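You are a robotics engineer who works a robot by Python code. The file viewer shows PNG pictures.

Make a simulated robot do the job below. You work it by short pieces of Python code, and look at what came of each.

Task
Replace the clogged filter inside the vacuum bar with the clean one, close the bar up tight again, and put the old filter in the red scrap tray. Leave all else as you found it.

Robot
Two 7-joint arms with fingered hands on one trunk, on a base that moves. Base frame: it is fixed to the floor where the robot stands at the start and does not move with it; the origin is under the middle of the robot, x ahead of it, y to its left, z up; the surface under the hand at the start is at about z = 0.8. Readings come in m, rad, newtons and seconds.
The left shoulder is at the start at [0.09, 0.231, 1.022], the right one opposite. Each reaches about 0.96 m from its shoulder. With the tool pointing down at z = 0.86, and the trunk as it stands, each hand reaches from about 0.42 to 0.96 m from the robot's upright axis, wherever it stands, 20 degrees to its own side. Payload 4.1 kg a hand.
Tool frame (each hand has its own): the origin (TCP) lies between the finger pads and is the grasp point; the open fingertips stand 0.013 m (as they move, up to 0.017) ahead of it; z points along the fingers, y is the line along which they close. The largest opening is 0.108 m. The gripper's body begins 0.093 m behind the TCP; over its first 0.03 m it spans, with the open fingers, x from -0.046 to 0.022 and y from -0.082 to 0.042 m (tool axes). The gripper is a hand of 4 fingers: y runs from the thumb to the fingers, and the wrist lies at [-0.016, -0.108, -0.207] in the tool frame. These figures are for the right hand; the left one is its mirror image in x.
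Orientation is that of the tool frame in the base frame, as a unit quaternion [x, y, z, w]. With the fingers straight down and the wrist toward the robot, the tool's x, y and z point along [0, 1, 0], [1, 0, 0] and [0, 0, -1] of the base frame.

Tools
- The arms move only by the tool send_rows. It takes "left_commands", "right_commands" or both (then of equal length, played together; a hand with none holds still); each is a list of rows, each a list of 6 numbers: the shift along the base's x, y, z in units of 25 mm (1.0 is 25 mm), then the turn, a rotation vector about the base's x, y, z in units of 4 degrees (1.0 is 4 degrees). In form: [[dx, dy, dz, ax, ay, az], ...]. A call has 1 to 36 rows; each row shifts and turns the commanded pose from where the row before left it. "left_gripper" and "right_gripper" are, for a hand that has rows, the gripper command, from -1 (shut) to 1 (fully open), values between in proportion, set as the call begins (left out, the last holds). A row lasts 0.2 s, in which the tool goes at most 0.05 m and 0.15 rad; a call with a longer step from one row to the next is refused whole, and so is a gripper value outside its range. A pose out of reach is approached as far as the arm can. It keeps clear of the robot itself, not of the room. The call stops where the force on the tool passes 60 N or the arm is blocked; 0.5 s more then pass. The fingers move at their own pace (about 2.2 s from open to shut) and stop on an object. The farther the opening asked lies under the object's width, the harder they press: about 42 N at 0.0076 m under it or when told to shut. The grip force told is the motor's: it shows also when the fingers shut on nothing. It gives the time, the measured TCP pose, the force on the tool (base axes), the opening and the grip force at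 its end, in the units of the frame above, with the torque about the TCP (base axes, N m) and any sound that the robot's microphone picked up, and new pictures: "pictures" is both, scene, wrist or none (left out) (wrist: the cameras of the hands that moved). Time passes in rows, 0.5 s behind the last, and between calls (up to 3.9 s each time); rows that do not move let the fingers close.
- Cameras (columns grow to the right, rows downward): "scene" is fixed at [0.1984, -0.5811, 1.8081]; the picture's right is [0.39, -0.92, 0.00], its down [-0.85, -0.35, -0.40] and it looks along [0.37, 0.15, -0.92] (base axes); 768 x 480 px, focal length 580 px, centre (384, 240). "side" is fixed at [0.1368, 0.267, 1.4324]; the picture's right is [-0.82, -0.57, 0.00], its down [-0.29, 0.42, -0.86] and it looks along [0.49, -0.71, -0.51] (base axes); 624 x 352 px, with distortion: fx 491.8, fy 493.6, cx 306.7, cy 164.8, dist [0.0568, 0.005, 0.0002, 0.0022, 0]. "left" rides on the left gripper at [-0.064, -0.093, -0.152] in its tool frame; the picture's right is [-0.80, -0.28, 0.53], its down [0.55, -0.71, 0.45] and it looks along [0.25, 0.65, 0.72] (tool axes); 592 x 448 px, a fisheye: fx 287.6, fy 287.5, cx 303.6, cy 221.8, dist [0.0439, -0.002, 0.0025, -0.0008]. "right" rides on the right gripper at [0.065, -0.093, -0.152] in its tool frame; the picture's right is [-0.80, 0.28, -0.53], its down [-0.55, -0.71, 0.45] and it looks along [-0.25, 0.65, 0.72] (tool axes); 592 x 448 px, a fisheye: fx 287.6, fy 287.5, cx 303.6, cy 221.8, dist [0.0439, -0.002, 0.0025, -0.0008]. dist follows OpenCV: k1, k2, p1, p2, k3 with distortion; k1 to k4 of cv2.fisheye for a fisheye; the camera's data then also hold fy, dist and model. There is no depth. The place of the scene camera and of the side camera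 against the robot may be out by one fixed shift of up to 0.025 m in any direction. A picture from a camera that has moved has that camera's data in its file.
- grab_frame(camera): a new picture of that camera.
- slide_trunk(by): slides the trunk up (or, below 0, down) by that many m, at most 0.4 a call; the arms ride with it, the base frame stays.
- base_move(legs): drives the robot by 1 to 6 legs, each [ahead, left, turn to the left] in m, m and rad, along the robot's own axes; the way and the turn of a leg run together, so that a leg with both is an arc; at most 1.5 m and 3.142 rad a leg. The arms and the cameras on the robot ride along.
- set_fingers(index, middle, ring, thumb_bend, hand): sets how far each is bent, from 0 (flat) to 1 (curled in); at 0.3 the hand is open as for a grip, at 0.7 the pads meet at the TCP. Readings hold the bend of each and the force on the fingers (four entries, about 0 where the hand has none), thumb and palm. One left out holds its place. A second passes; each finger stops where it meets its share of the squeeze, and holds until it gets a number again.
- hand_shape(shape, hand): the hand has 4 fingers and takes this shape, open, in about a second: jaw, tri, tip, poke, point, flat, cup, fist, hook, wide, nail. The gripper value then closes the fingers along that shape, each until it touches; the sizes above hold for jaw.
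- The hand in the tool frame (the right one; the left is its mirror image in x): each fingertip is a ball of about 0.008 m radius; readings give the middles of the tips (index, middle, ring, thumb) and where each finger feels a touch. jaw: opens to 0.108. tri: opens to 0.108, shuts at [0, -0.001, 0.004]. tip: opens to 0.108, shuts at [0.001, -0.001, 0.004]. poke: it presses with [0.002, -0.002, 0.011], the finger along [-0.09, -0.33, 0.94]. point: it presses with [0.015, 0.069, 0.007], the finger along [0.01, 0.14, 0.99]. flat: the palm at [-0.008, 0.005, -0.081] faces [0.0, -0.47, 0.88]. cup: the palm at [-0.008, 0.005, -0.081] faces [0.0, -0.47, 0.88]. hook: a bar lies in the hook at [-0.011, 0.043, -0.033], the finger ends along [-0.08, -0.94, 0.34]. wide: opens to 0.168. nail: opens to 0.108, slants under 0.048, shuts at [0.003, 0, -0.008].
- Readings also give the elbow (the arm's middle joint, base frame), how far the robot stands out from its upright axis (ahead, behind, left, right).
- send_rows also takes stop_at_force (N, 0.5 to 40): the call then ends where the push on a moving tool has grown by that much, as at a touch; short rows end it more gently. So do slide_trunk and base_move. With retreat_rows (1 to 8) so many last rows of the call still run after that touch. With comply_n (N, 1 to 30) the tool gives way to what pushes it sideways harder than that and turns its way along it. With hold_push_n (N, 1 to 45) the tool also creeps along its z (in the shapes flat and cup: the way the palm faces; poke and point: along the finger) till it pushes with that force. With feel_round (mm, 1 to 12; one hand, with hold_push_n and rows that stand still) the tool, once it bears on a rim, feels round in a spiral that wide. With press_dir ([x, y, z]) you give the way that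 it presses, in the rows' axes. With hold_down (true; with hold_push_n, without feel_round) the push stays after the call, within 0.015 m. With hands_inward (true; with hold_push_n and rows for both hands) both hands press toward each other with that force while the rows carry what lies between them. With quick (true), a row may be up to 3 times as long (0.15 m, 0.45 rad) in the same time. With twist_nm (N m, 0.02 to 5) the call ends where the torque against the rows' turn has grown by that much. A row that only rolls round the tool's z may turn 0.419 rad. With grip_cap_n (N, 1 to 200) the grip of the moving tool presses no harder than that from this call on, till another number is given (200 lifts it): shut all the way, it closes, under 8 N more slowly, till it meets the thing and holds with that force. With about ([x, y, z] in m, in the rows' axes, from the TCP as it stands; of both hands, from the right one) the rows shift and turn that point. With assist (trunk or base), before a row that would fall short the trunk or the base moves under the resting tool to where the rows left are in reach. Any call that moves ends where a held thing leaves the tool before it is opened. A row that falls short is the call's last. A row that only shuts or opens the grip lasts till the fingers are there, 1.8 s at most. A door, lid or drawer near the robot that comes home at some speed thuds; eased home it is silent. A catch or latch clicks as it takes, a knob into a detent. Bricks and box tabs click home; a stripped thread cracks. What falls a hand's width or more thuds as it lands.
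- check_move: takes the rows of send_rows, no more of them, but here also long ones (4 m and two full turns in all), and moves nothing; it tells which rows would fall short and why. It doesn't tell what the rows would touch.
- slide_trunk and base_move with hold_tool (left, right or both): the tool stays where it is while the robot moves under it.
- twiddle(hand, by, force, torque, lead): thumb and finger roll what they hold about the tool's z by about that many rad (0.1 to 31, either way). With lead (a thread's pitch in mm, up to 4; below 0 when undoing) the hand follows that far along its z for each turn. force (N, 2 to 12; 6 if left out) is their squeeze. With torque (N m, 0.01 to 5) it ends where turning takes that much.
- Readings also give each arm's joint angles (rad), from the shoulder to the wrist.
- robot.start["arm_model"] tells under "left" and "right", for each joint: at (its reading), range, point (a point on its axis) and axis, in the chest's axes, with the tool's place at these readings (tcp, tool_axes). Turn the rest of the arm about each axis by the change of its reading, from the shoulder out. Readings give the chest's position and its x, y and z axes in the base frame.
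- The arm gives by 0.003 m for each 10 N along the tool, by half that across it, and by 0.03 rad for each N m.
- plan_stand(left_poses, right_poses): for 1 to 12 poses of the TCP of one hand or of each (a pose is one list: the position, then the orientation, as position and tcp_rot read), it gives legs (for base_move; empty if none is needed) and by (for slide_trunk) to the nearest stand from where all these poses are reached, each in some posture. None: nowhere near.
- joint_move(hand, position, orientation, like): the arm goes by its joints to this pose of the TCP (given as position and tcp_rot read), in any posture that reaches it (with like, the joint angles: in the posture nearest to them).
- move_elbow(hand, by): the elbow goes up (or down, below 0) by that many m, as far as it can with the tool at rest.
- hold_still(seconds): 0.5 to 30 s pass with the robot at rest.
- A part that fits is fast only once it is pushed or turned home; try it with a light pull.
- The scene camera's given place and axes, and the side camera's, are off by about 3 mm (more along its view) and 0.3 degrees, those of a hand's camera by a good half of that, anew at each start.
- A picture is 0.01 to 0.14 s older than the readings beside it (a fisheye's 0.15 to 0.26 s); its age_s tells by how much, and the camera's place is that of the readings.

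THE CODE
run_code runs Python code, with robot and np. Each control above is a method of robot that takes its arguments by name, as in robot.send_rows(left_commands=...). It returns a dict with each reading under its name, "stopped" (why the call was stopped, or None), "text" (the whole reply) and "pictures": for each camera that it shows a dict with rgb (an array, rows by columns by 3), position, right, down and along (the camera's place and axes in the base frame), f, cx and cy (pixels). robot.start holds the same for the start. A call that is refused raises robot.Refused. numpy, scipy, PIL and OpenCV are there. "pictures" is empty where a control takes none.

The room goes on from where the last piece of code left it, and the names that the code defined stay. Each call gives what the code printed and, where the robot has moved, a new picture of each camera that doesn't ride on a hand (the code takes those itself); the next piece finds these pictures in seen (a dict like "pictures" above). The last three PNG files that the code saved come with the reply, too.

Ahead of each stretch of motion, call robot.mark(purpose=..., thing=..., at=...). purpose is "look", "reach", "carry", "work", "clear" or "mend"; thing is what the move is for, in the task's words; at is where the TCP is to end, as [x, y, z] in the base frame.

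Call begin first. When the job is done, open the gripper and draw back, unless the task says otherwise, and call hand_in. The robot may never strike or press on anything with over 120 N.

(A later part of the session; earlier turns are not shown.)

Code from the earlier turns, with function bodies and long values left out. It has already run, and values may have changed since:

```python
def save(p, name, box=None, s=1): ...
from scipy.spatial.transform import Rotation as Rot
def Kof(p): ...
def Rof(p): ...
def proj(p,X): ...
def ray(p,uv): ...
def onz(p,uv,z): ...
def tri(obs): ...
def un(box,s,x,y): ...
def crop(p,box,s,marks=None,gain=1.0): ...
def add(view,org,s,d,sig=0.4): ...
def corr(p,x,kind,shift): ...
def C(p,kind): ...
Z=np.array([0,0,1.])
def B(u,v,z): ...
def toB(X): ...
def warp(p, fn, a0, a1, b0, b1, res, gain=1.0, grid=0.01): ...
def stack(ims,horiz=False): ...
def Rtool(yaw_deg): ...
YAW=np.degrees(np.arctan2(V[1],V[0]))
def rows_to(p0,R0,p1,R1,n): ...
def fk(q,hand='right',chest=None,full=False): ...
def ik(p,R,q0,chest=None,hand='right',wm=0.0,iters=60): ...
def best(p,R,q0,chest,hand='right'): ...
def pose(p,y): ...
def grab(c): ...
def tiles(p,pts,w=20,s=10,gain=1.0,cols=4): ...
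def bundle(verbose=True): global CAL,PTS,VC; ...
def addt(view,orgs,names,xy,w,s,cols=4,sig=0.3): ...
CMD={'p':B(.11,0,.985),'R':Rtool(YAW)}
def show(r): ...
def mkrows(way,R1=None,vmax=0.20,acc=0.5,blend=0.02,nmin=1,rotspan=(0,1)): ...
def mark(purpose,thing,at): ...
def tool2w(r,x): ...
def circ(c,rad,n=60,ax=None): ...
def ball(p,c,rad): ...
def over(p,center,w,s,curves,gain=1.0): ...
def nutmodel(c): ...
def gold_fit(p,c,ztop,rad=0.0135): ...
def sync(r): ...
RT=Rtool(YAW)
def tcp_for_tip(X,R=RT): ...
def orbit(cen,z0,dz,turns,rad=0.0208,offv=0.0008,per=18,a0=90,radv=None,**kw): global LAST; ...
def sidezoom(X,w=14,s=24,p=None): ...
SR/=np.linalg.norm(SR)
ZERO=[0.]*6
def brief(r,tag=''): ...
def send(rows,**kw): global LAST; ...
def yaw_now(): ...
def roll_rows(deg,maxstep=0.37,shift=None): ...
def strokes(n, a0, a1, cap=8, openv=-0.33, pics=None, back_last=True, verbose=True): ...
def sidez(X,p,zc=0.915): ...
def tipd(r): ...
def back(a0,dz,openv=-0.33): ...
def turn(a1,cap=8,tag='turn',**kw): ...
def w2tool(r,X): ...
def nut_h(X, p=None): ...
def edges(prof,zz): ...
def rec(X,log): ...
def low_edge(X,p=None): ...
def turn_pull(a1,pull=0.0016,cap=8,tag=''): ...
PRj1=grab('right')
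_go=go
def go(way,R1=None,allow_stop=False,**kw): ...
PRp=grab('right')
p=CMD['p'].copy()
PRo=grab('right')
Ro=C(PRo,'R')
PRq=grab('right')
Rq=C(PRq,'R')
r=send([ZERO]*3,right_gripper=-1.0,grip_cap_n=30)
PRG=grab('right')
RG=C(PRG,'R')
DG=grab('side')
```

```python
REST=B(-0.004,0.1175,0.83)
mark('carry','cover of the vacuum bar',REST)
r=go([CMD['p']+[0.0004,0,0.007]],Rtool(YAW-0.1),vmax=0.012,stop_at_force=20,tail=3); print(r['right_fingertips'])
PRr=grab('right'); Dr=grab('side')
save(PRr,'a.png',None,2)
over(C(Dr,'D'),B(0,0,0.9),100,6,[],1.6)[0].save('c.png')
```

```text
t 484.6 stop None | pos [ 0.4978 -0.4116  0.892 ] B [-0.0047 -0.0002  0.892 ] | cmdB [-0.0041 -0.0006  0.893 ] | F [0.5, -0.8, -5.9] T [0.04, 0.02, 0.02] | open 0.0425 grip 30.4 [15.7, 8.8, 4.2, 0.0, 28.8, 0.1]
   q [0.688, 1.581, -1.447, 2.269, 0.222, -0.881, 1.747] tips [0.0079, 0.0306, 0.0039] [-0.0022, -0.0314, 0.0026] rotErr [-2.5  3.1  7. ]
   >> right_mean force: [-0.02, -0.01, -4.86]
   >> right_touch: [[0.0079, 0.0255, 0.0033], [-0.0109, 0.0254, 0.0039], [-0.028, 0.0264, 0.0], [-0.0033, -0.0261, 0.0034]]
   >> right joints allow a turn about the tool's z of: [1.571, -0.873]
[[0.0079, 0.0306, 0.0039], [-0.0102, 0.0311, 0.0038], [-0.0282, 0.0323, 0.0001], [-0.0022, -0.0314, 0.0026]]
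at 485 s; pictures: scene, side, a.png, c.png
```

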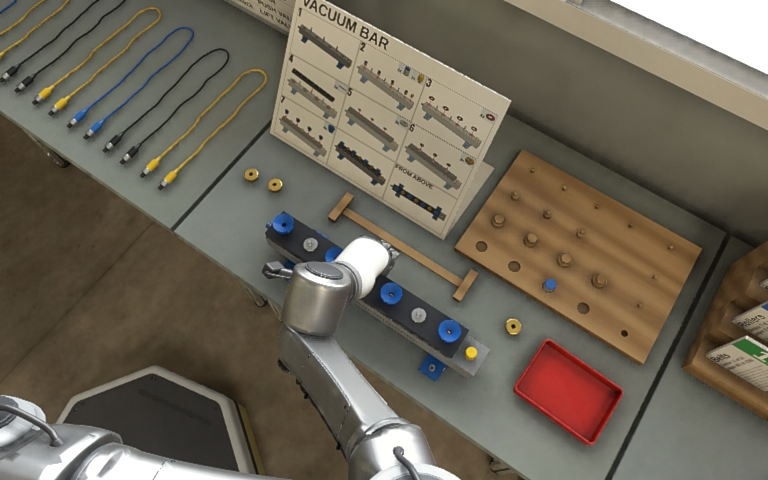

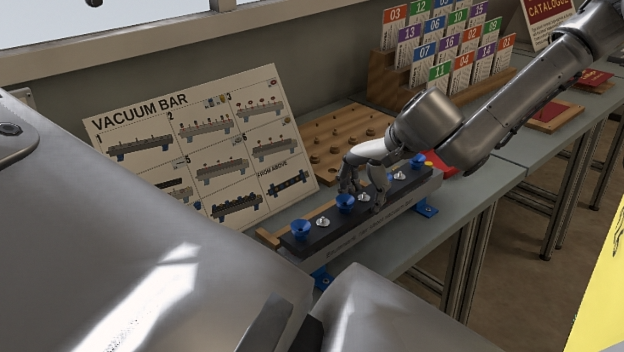

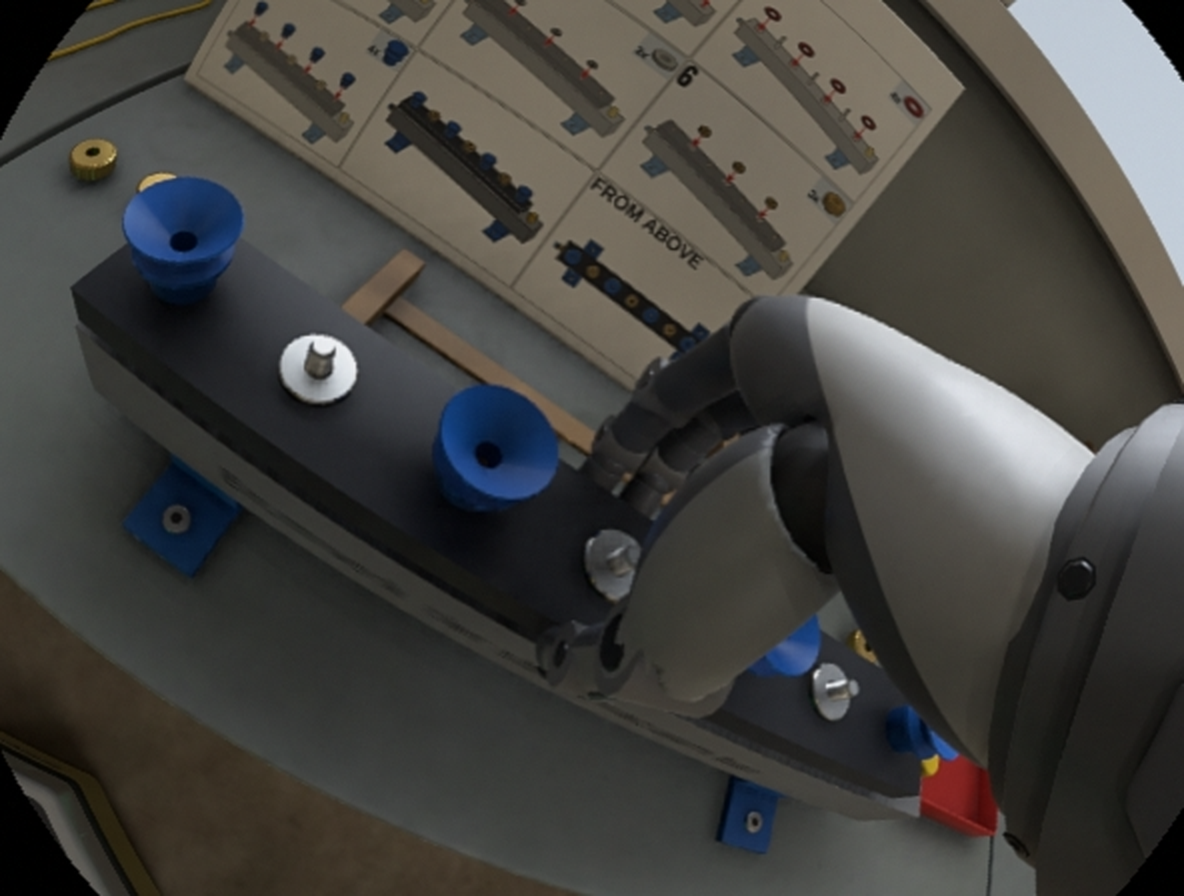

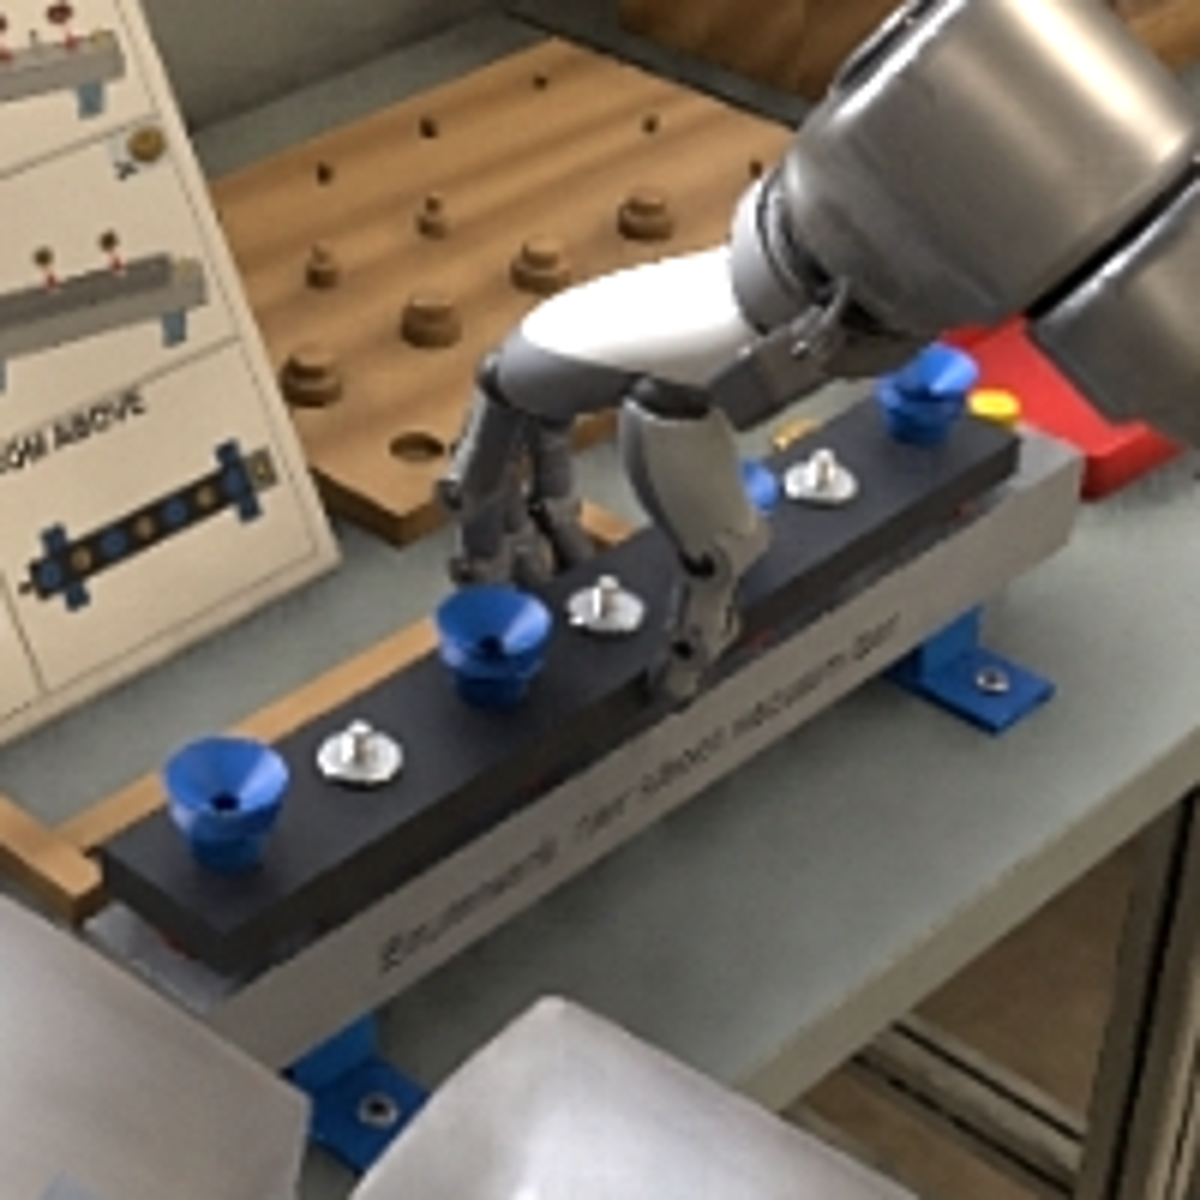

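```python
r=go([CMD['p']+[0,0,0.042]],vmax=0.025,stop_at_force=8,tail=0); print(r['right_fingertips'])
PRs=grab('right'); Ds=grab('side'); Ss=grab('scene'); rS=r; CMDS=(CMD['p'].copy(),CMD['R'])
save(PRs,'a.png',None,2)
stack([stack([crop(p,b,8,gain=1.3) for b in [(130,155,190,215),(275,252,335,312),(388,315,448,375)]],True) for p in (PRG,PRs)]).save('b.png')
over(C(Ds,'D'),B(0,0,0.9),100,6,[],1.6)[0].save('c.png')
```

```text
t 487.7 stop None | pos [ 0.4976 -0.4125  0.9375] B [-0.0038 -0.0002  0.9375] | cmdB [-0.0041 -0.0006  0.935 ] | F [0.2, 0.0, -4.0] T [0.0, -0.01, 0.02] | open 0.0414 grip 30.1 [15.2, 8.8, 4.5, 0.0, 28.4, 0.0]
   q [0.747, 1.66, -1.415, 2.349, 0.337, -0.901, 1.689] tips [0.0095, 0.0313, 0.0034] [-0.0022, -0.0314, 0.0026] rotErr [-2.5  3.1  7. ]
   >> right_touch: [[0.0093, 0.0262, 0.0035], [-0.0098, 0.0262, 0.0047], [-0.0274, 0.0264, -0.0002], [-0.003, -0.0262, 0.0027]]
   >> right joints allow a turn about the tool's z of: [1.571, -0.698]
[[0.0095, 0.0313, 0.0034], [-0.0102, 0.0311, 0.0038], [-0.0268, 0.0327, 0.0], [-0.0022, -0.0314, 0.0026]]
at 488 s; pictures: scene, side, a.png, b.png, c.png
```

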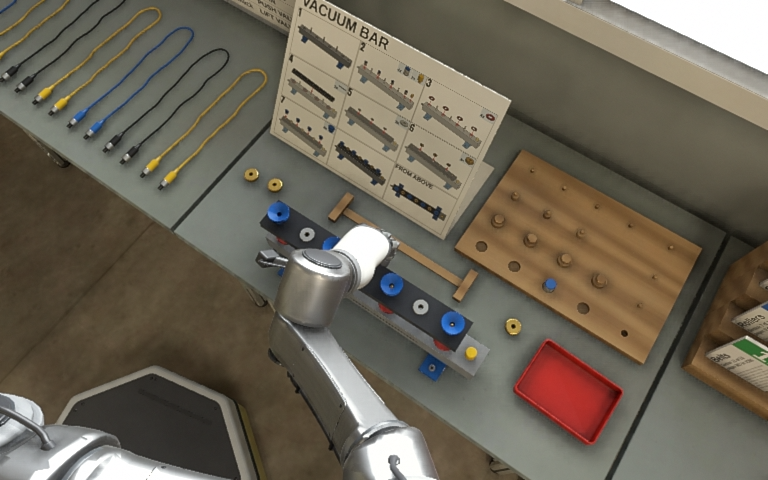

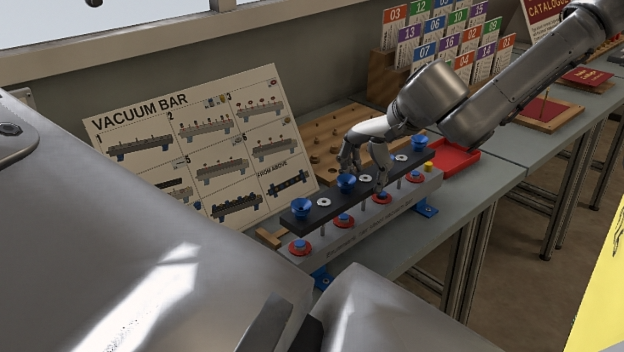

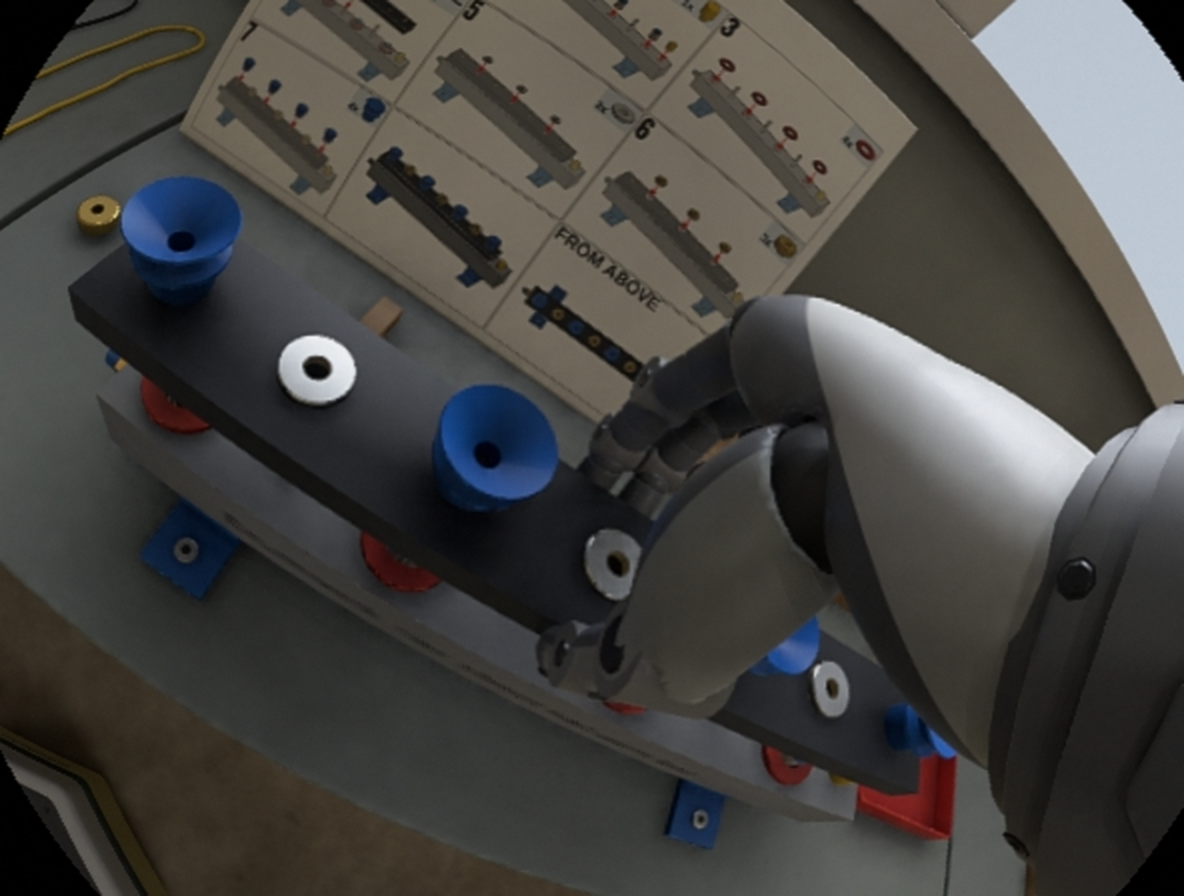

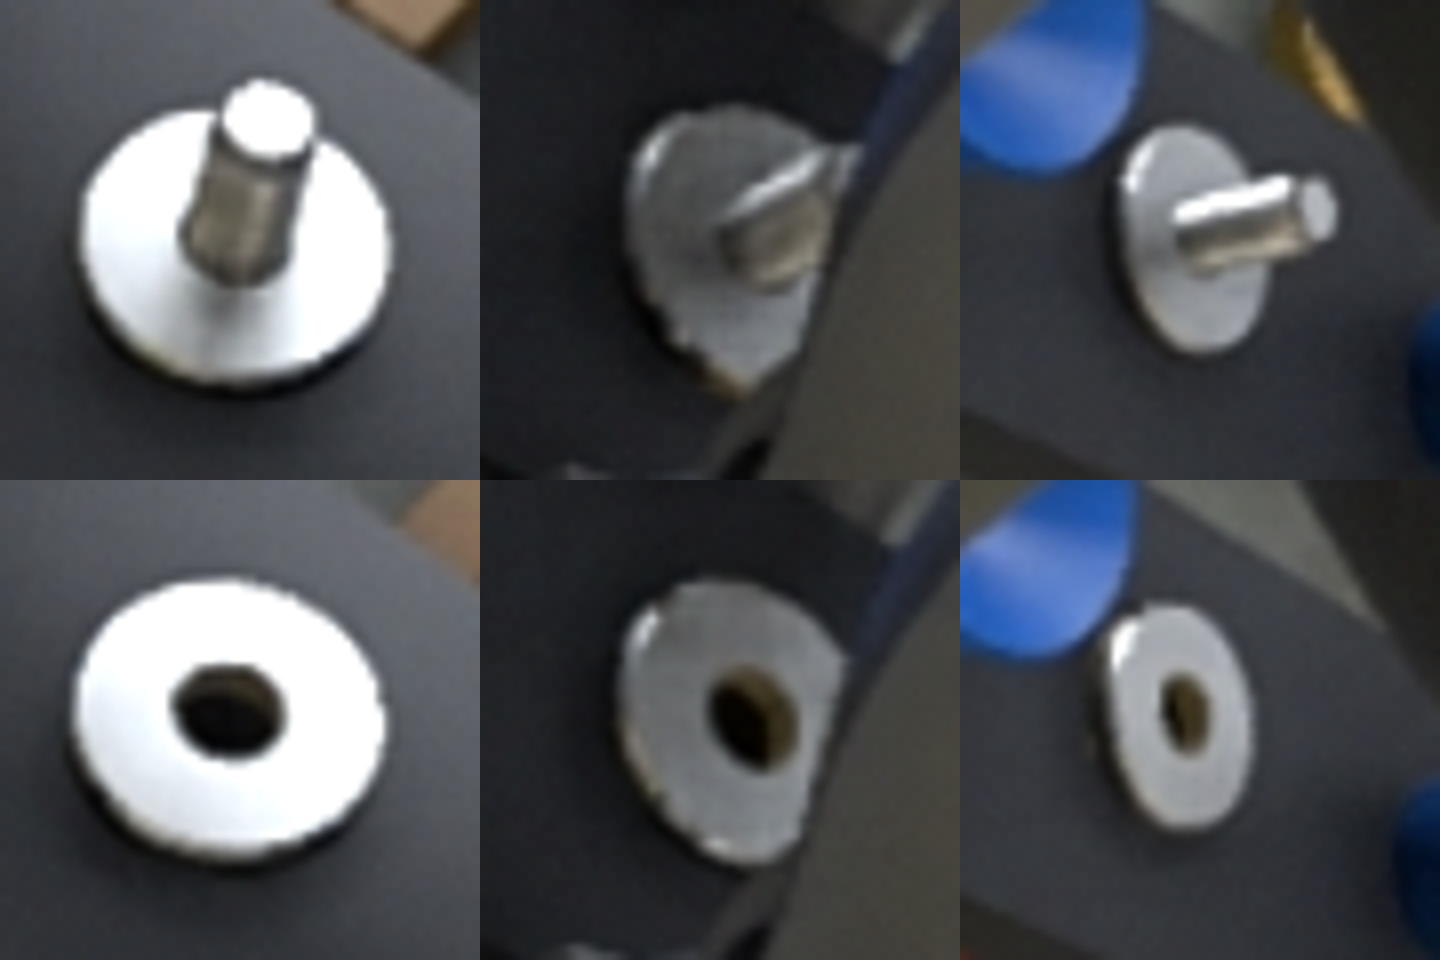

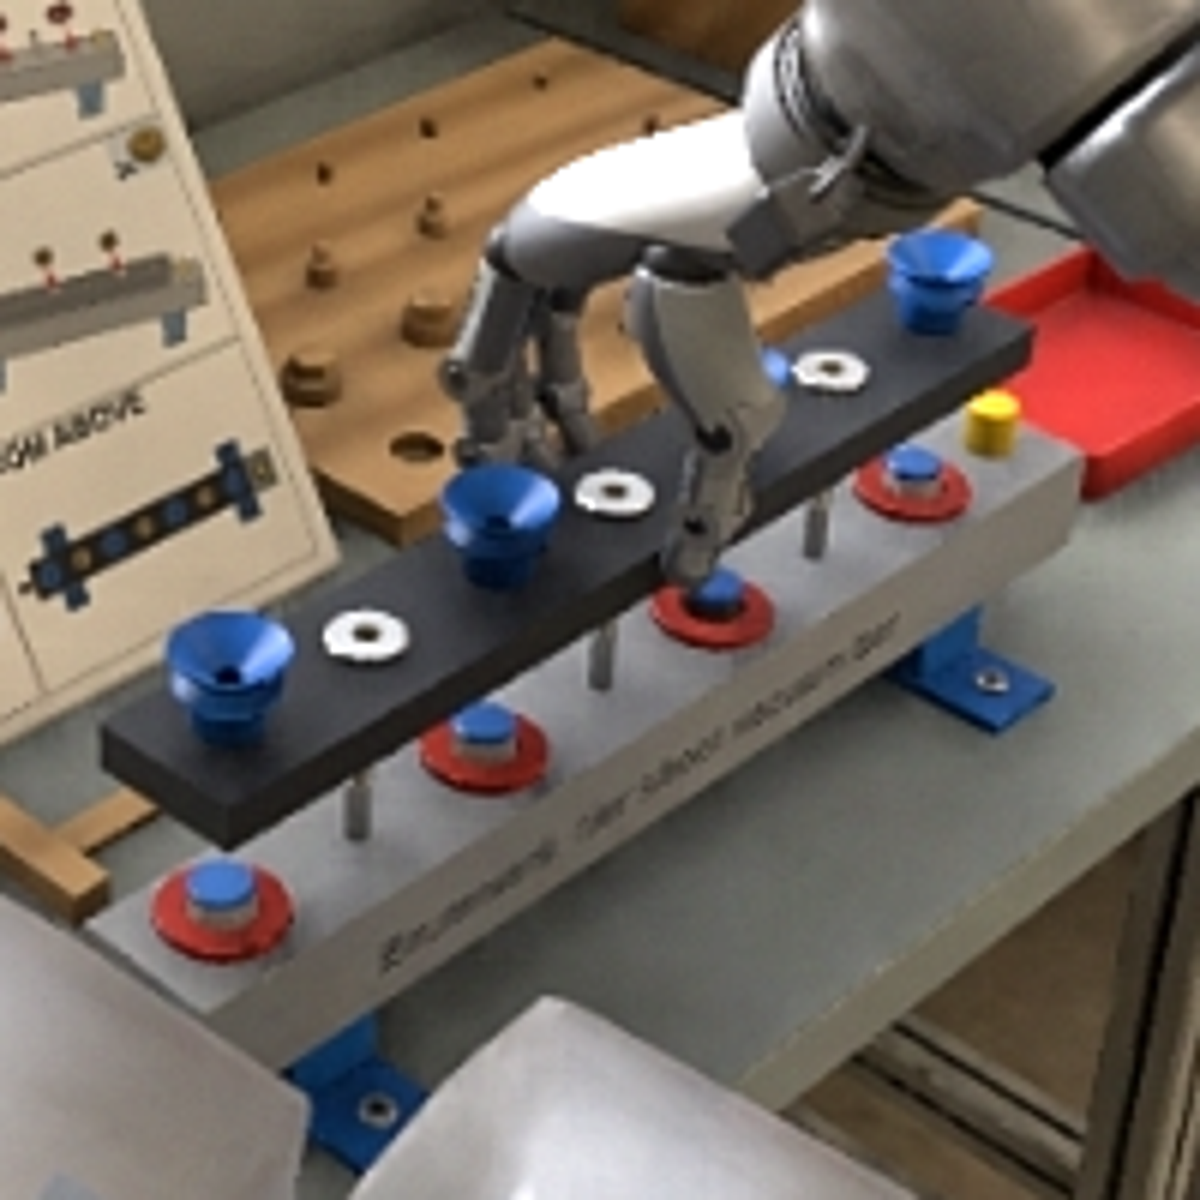

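```python
r=go([B(-0.004,0.1175,0.937),B(-0.004,0.1175,0.842)],vmax=0.11,acc=0.25,blend=0.04)
PRt=grab('right')
r=go([B(-0.004,0.1175,0.820)],vmax=0.015,stop_at_force=4.0)
PRu=grab('right'); save(PRu,'a.png',None,2)
over(C(grab('side'),'D'),B(0,0.04,0.87),100,6,[],1.6)[0].save('c.png')
```

```text
t 491.0 stop None | pos [ 0.6134 -0.4362  0.844 ] B [-0.004  0.118  0.844] | cmdB [-0.004   0.1175  0.842 ] | F [0.0, -0.2, -5.8] T [0.05, 0.0, -0.02] | open 0.0414 grip 30.1 [15.2, 8.6, 4.3, 0.0, 28.3, 0.0]
   q [0.792, 1.346, -1.445, 1.864, 0.398, -0.747, 1.573] tips [0.0095, 0.0313, 0.0034] [-0.0022, -0.0314, 0.0026] rotErr [-2.5  3.1  7. ]
   >> right_touch: [[0.0096, 0.0256, 0.0042], [-0.0103, 0.0261, 0.0037], [-0.0273, 0.0255, -0.0003], [-0.0033, -0.026, 0.003]]
   >> right joints allow a turn about the tool's z of: [2.094, -6.283]
t 493.6 stop stopped in row 10 (right hand): the force on the tool changed by as much as was asked; the commanded pose now lies on the row's line, as far along as the tool got | pos [ 0.6125 -0.4359  0.8275] B [-0.0041  0.1171  0.8275] | cmdB [-0.0041  0.1171  0.8275] | F [-0.5, 0.1, -3.9] T [0.0, 0.02, 0.04] | open 0.0411 grip 29.5 [15.3, 8.7, 4.1, 0.0, 27.9, 0.0]
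   q [0.764, 1.321, -1.438, 1.829, 0.372, -0.733, 1.581] tips [0.0095, 0.0313, 0.0034] [-0.0022, -0.0314, 0.0026] rotErr [-1.3  1.6  8.3]
   >> right_touch: [[0.0085, 0.0264, 0.0043], [-0.0096, 0.0263, 0.0042], [-0.0272, 0.0263, -0.0003], [-0.003, -0.0263, 0.0033]]
   >> right joints allow a turn about the tool's z of: [2.094, -6.283]
   >> stopped in row 10 (right hand): the force on the tool changed by as much as was asked; the commanded pose now lies on the row's line, as far along as the tool got
at 494 s; pictures: scene, side, a.png, c.png
```

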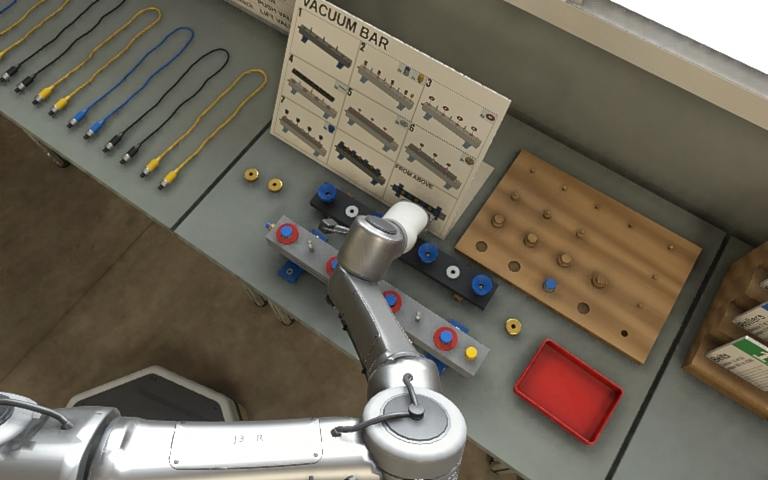

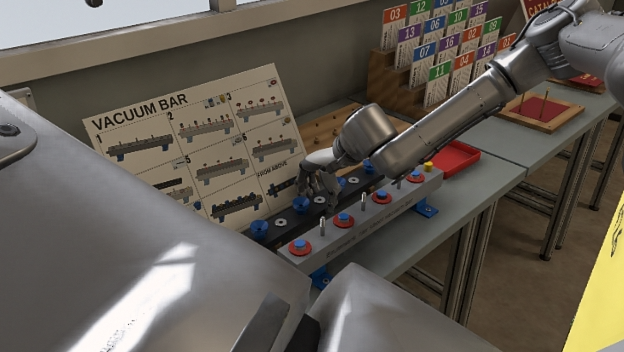

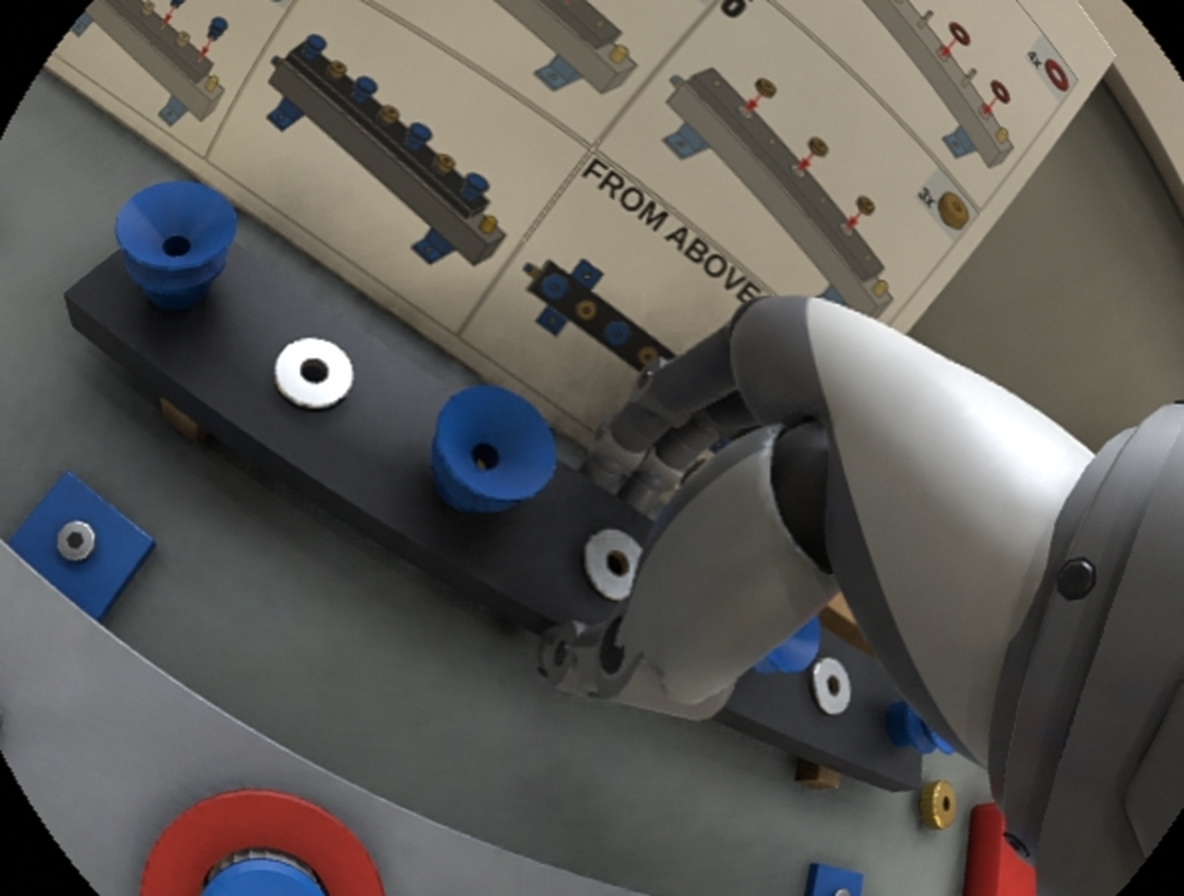

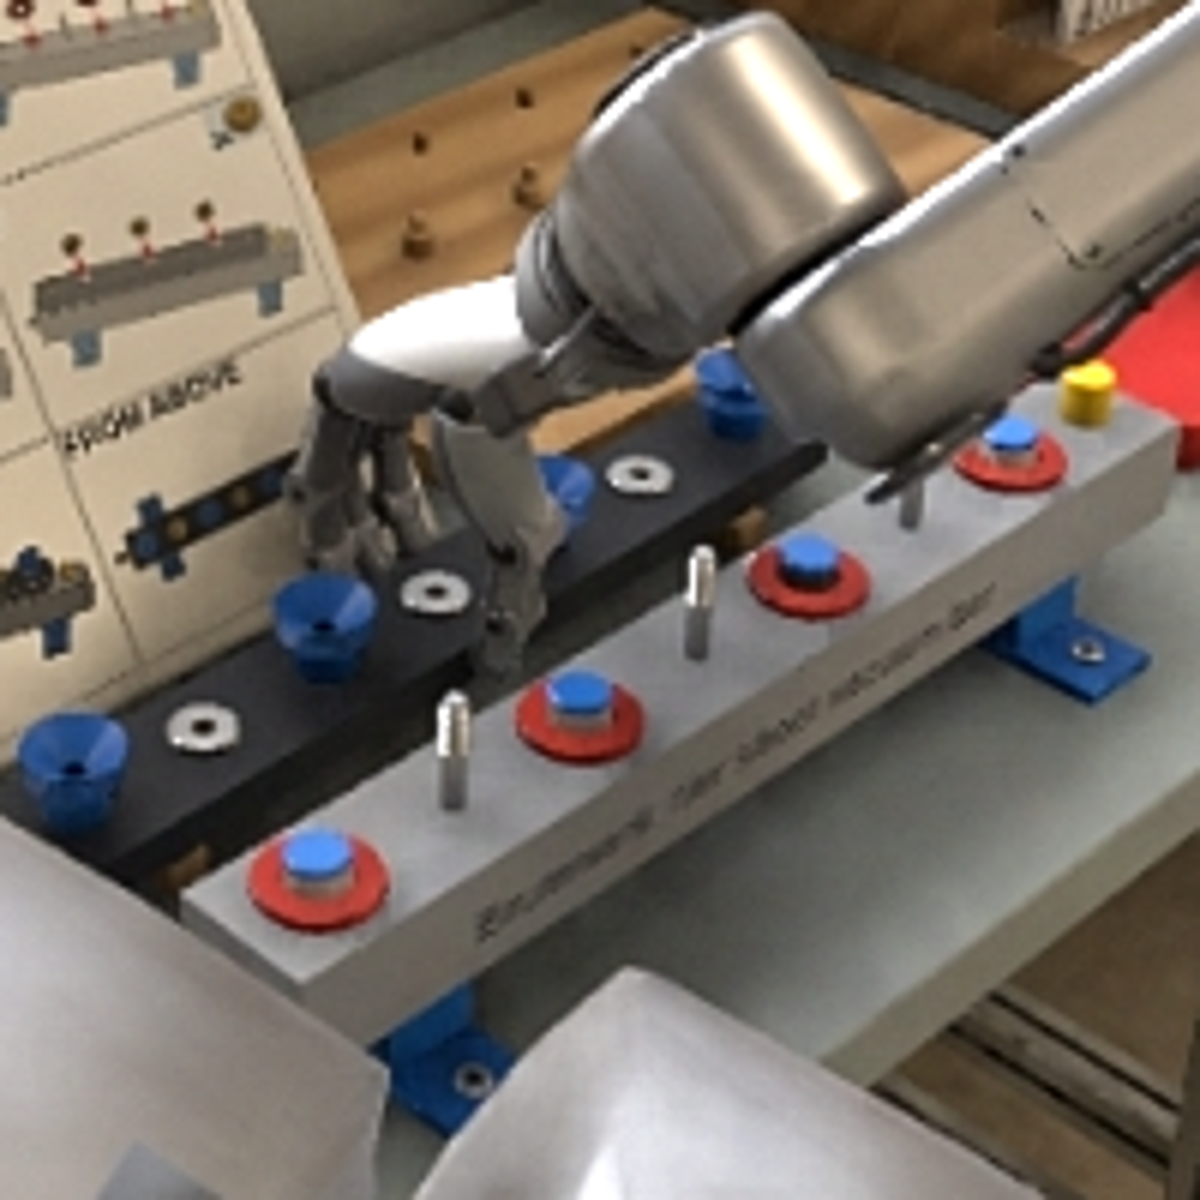

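```python
r=send([[0,0,-0.026,0,0,0]]*2+[ZERO]*2); show(r)
RELC=(CMD['p'].copy(),CMD['R']); rC=r; PRC=grab('right')
if r['right_force'][2]>-2.5:
    mark('clear','cover of the vacuum bar',CMD['p']+[0,0,0.1])
    r=send([ZERO]*2,right_gripper=0.33); show(r); print(r['right_fingertips'])
PRv=grab('right')
stack([stack([crop(p,b,8,gain=1.3) for b in [(130,155,190,215),(275,252,335,312),(388,315,448,375)]],True) for p in (PRs,PRv)]).save('b.png')
Dv=C(grab('side'),'D'); Sv=C(grab('scene'),'S')
stack([warp(Dv,lambda a,b,u=u:B(u,0,0)+a*SR+b*Z,-0.025,0.025,0.85,0.90,0.00013,1.5,grid=0.005) for u in (-.165,-.055,.055,.165)],True).save('a.png')
```

```text
t 494.9 stop None | pos [ 0.612  -0.4355  0.8274] B [-0.0044  0.1165  0.8274] | cmdB [-0.0041  0.1171  0.8262] | F [1.6, -1.3, 0.6] T [0.02, 0.01, 0.01] | open 0.0412 grip 30.4 [15.7, 8.8, 4.2, 0.0, 27.7, 0.0]
   q [0.763, 1.319, -1.436, 1.829, 0.368, -0.733, 1.581] tips [0.0095, 0.0313, 0.0034] [-0.0022, -0.0314, 0.0026] rotErr [-1.3  1.6  8.3]
   >> right_mean force: [0.72, -0.78, 0.29]
   >> right_touch: [[0.0087, 0.0258, 0.0041], [-0.0095, 0.0264, 0.0049], [-0.0266, 0.0256, -0.0001], [-0.0033, -0.0265, 0.0029]]
   >> right joints allow a turn about the tool's z of: [2.094, -6.283]
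t 497.1 stop None | pos [ 0.6121 -0.4358  0.8271] B [-0.0041  0.1167  0.8271] | cmdB [-0.0041  0.1171  0.8262] | F [-1.2, -0.1, -0.1] T [0.0, 0.0, 0.01] | open 0.0713 grip 0.0 [0.0, 0.0, 0.0, 0.1, 0.1, 0.0]
   q [0.763, 1.319, -1.436, 1.827, 0.37, -0.733, 1.581] tips [0.0078, 0.0437, 0.0044] [-0.005, -0.0435, 0.0027] rotErr [-1.3  1.6  8.3]
   >> right_mean force: [-0.22, -0.2, -0.29]
   >> right joints allow a turn about the tool's z of: [2.094, -6.283]
[[0.0078, 0.0437, 0.0044], [-0.01, 0.044, 0.0038], [-0.028, 0.0442, 0.0005], [-0.005, -0.0435, 0.0027]]
at 497 s; pictures: scene, side, b.png, a.png
```

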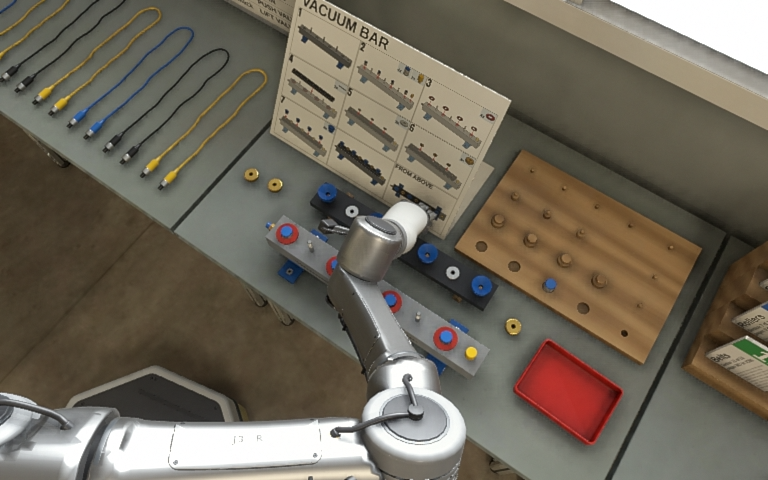

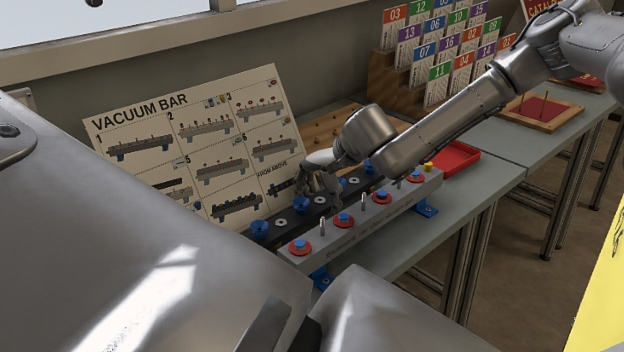

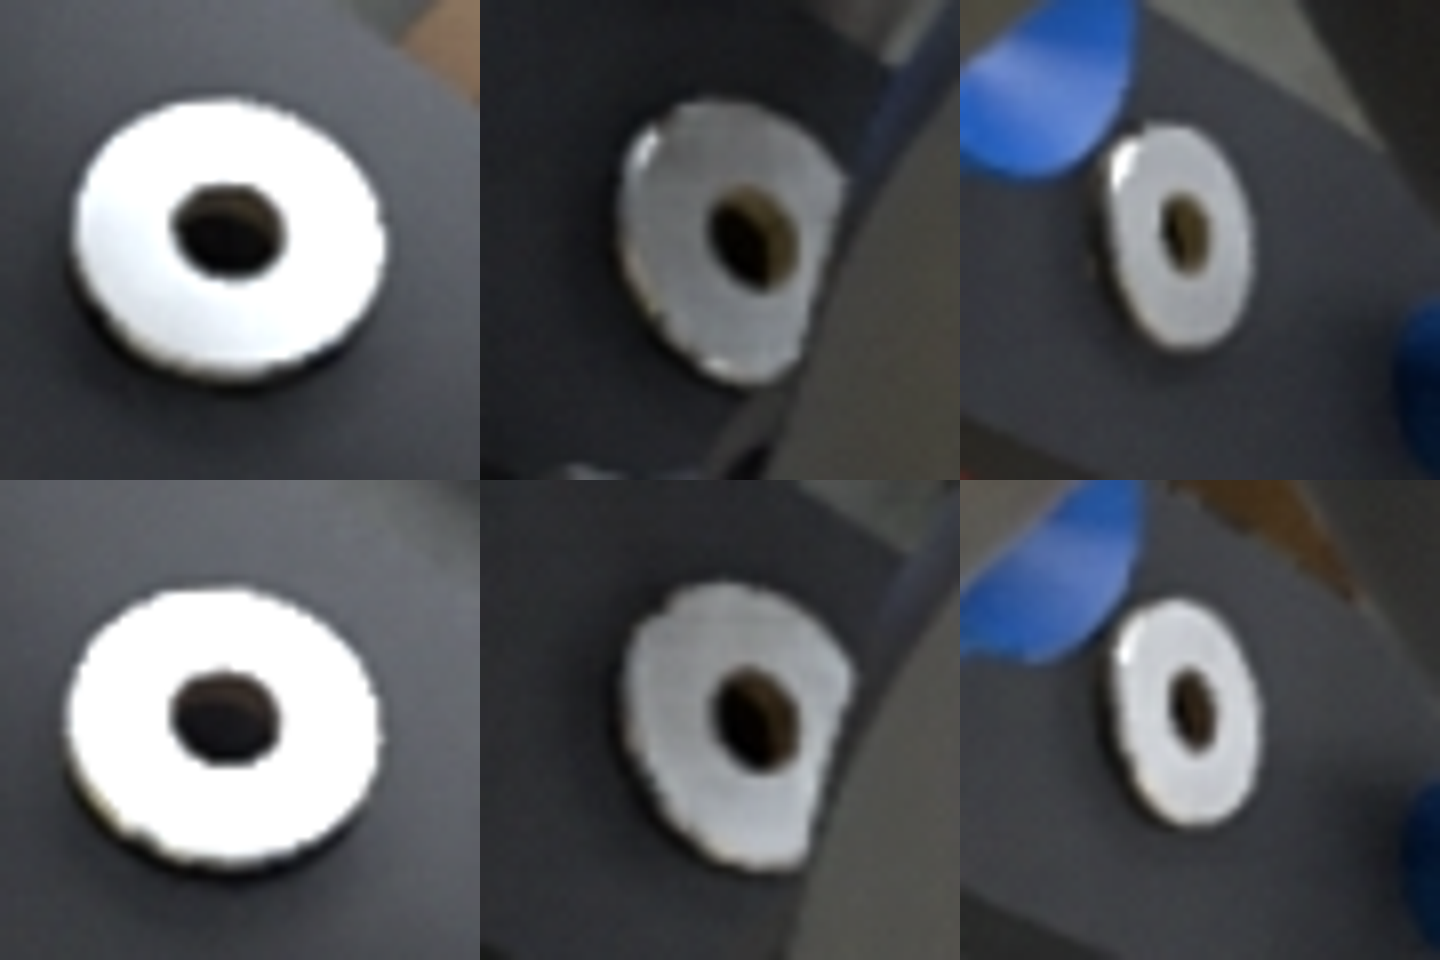

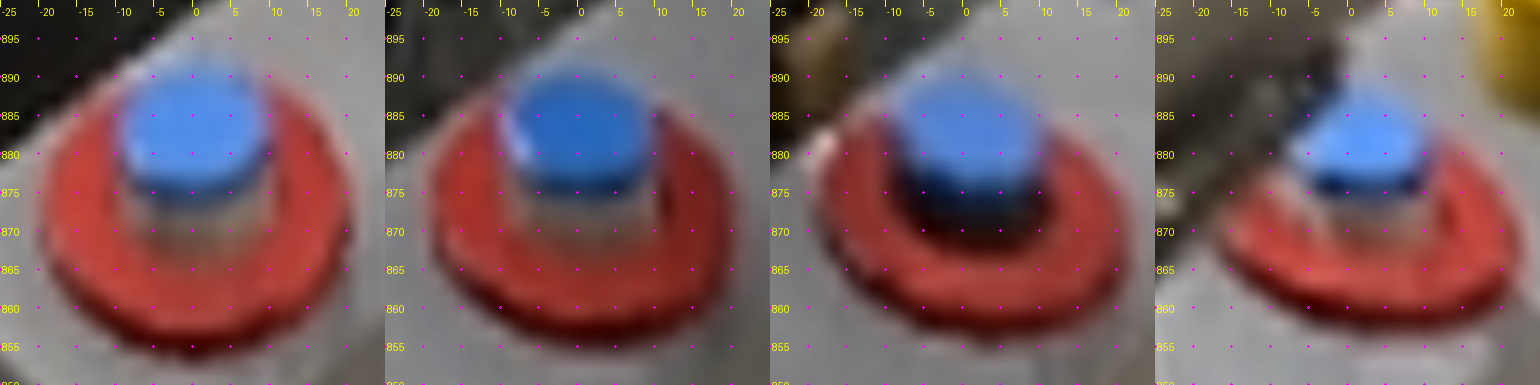

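```python
F3=B(0.055,0,0.8825)
mark('reach','clogged filter',F3)
p=CMD['p'].copy()
r=go([p+[0,0,0.11],B(0.055,0.0,0.932)],RT,blend=0.04)
r=robot.hand_shape(shape='nail',hand='right'); show(r); print(r['right_fingertips'])
r=go([B(0.055,0.0,0.908)],grip=-0.33,nmin=8); print(r['right_fingertips'])
PRw=grab('right'); Rw=C(PRw,'R'); Dw=C(grab('side'),'D')
save(PRw,'a.png',None,2)
crop(PRw,(230,220,370,360),8,gain=1.4).save('b.png')
warp(Dw,lambda a,b:B(0.055,0,0)+a*SR+b*Z,-0.06,0.06,0.85,0.97,0.00012,1.6,grid=0.01).save('c.png')
```

```text
t 499.3 stop None | pos [ 0.4862 -0.4709  0.9311] B [0.0557 0.0005 0.9311] | cmdB [ 0.055 -0.     0.932] | F [-0.5, 0.2, 0.4] T [0.01, -0.03, 0.0] | open 0.0709 grip 0.0 [0.0, 0.0, 0.0, 0.1, 0.1, 0.1]
   q [0.709, 1.782, -1.438, 2.278, 0.312, -0.7, 1.676] tips [0.0078, 0.0437, 0.0044] [-0.005, -0.0435, 0.0027] rotErr [-3.1 -2.5  6.6]
   >> right joints allow a turn about the tool's z of: [1.745, -0.524]
t 500.2 stop None | pos [ 0.4864 -0.4709  0.9311] B [0.0557 0.0006 0.9311] | cmdB [ 0.055 -0.     0.932] | F [-0.1, 0.1, -0.9] T [0.04, 0.01, -0.02] | open 0.1006 grip 0.1 [0.0, 0.1, 0.0, 0.0, 0.0, 0.0]
   q [0.71, 1.782, -1.438, 2.278, 0.318, -0.7, 1.672] tips [0.0006, 0.0608, 0.0032] [-0.0065, -0.0607, 0.0025] rotErr [-4.4 -1.   6.6]
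[[0.0006, 0.0608, 0.0032], [-0.0091, -0.0034, -0.0462], [-0.0271, -0.0078, -0.0563], [-0.0065, -0.0607, 0.0025]]
t 502.5 stop None | pos [ 0.4854 -0.4703  0.9085] B [ 0.0553 -0.0005  0.9085] | cmdB [ 0.055 -0.     0.908] | F [0.3, -0.5, -0.8] T [0.03, 0.01, 0.02] | open 0.0363 grip 1.0 [0.1, 0.1, 0.1, 0.2, 0.0, 0.1]
   q [0.667, 1.74, -1.44, 2.239, 0.246, -0.695, 1.717] tips [0.0005, 0.024, -0.0081] [-0.001, -0.0272, -0.0086] rotErr [-4.4 -1.   6.6]
   >> right joints allow a turn about the tool's z of: [1.745, -0.524]
[[0.0005, 0.024, -0.0081], [-0.0102, -0.0032, -0.0506], [-0.0266, -0.0078, -0.0593], [-0.001, -0.0272, -0.0086]]
at 502 s; pictures: scene, side, a.png, b.png, c.png
```

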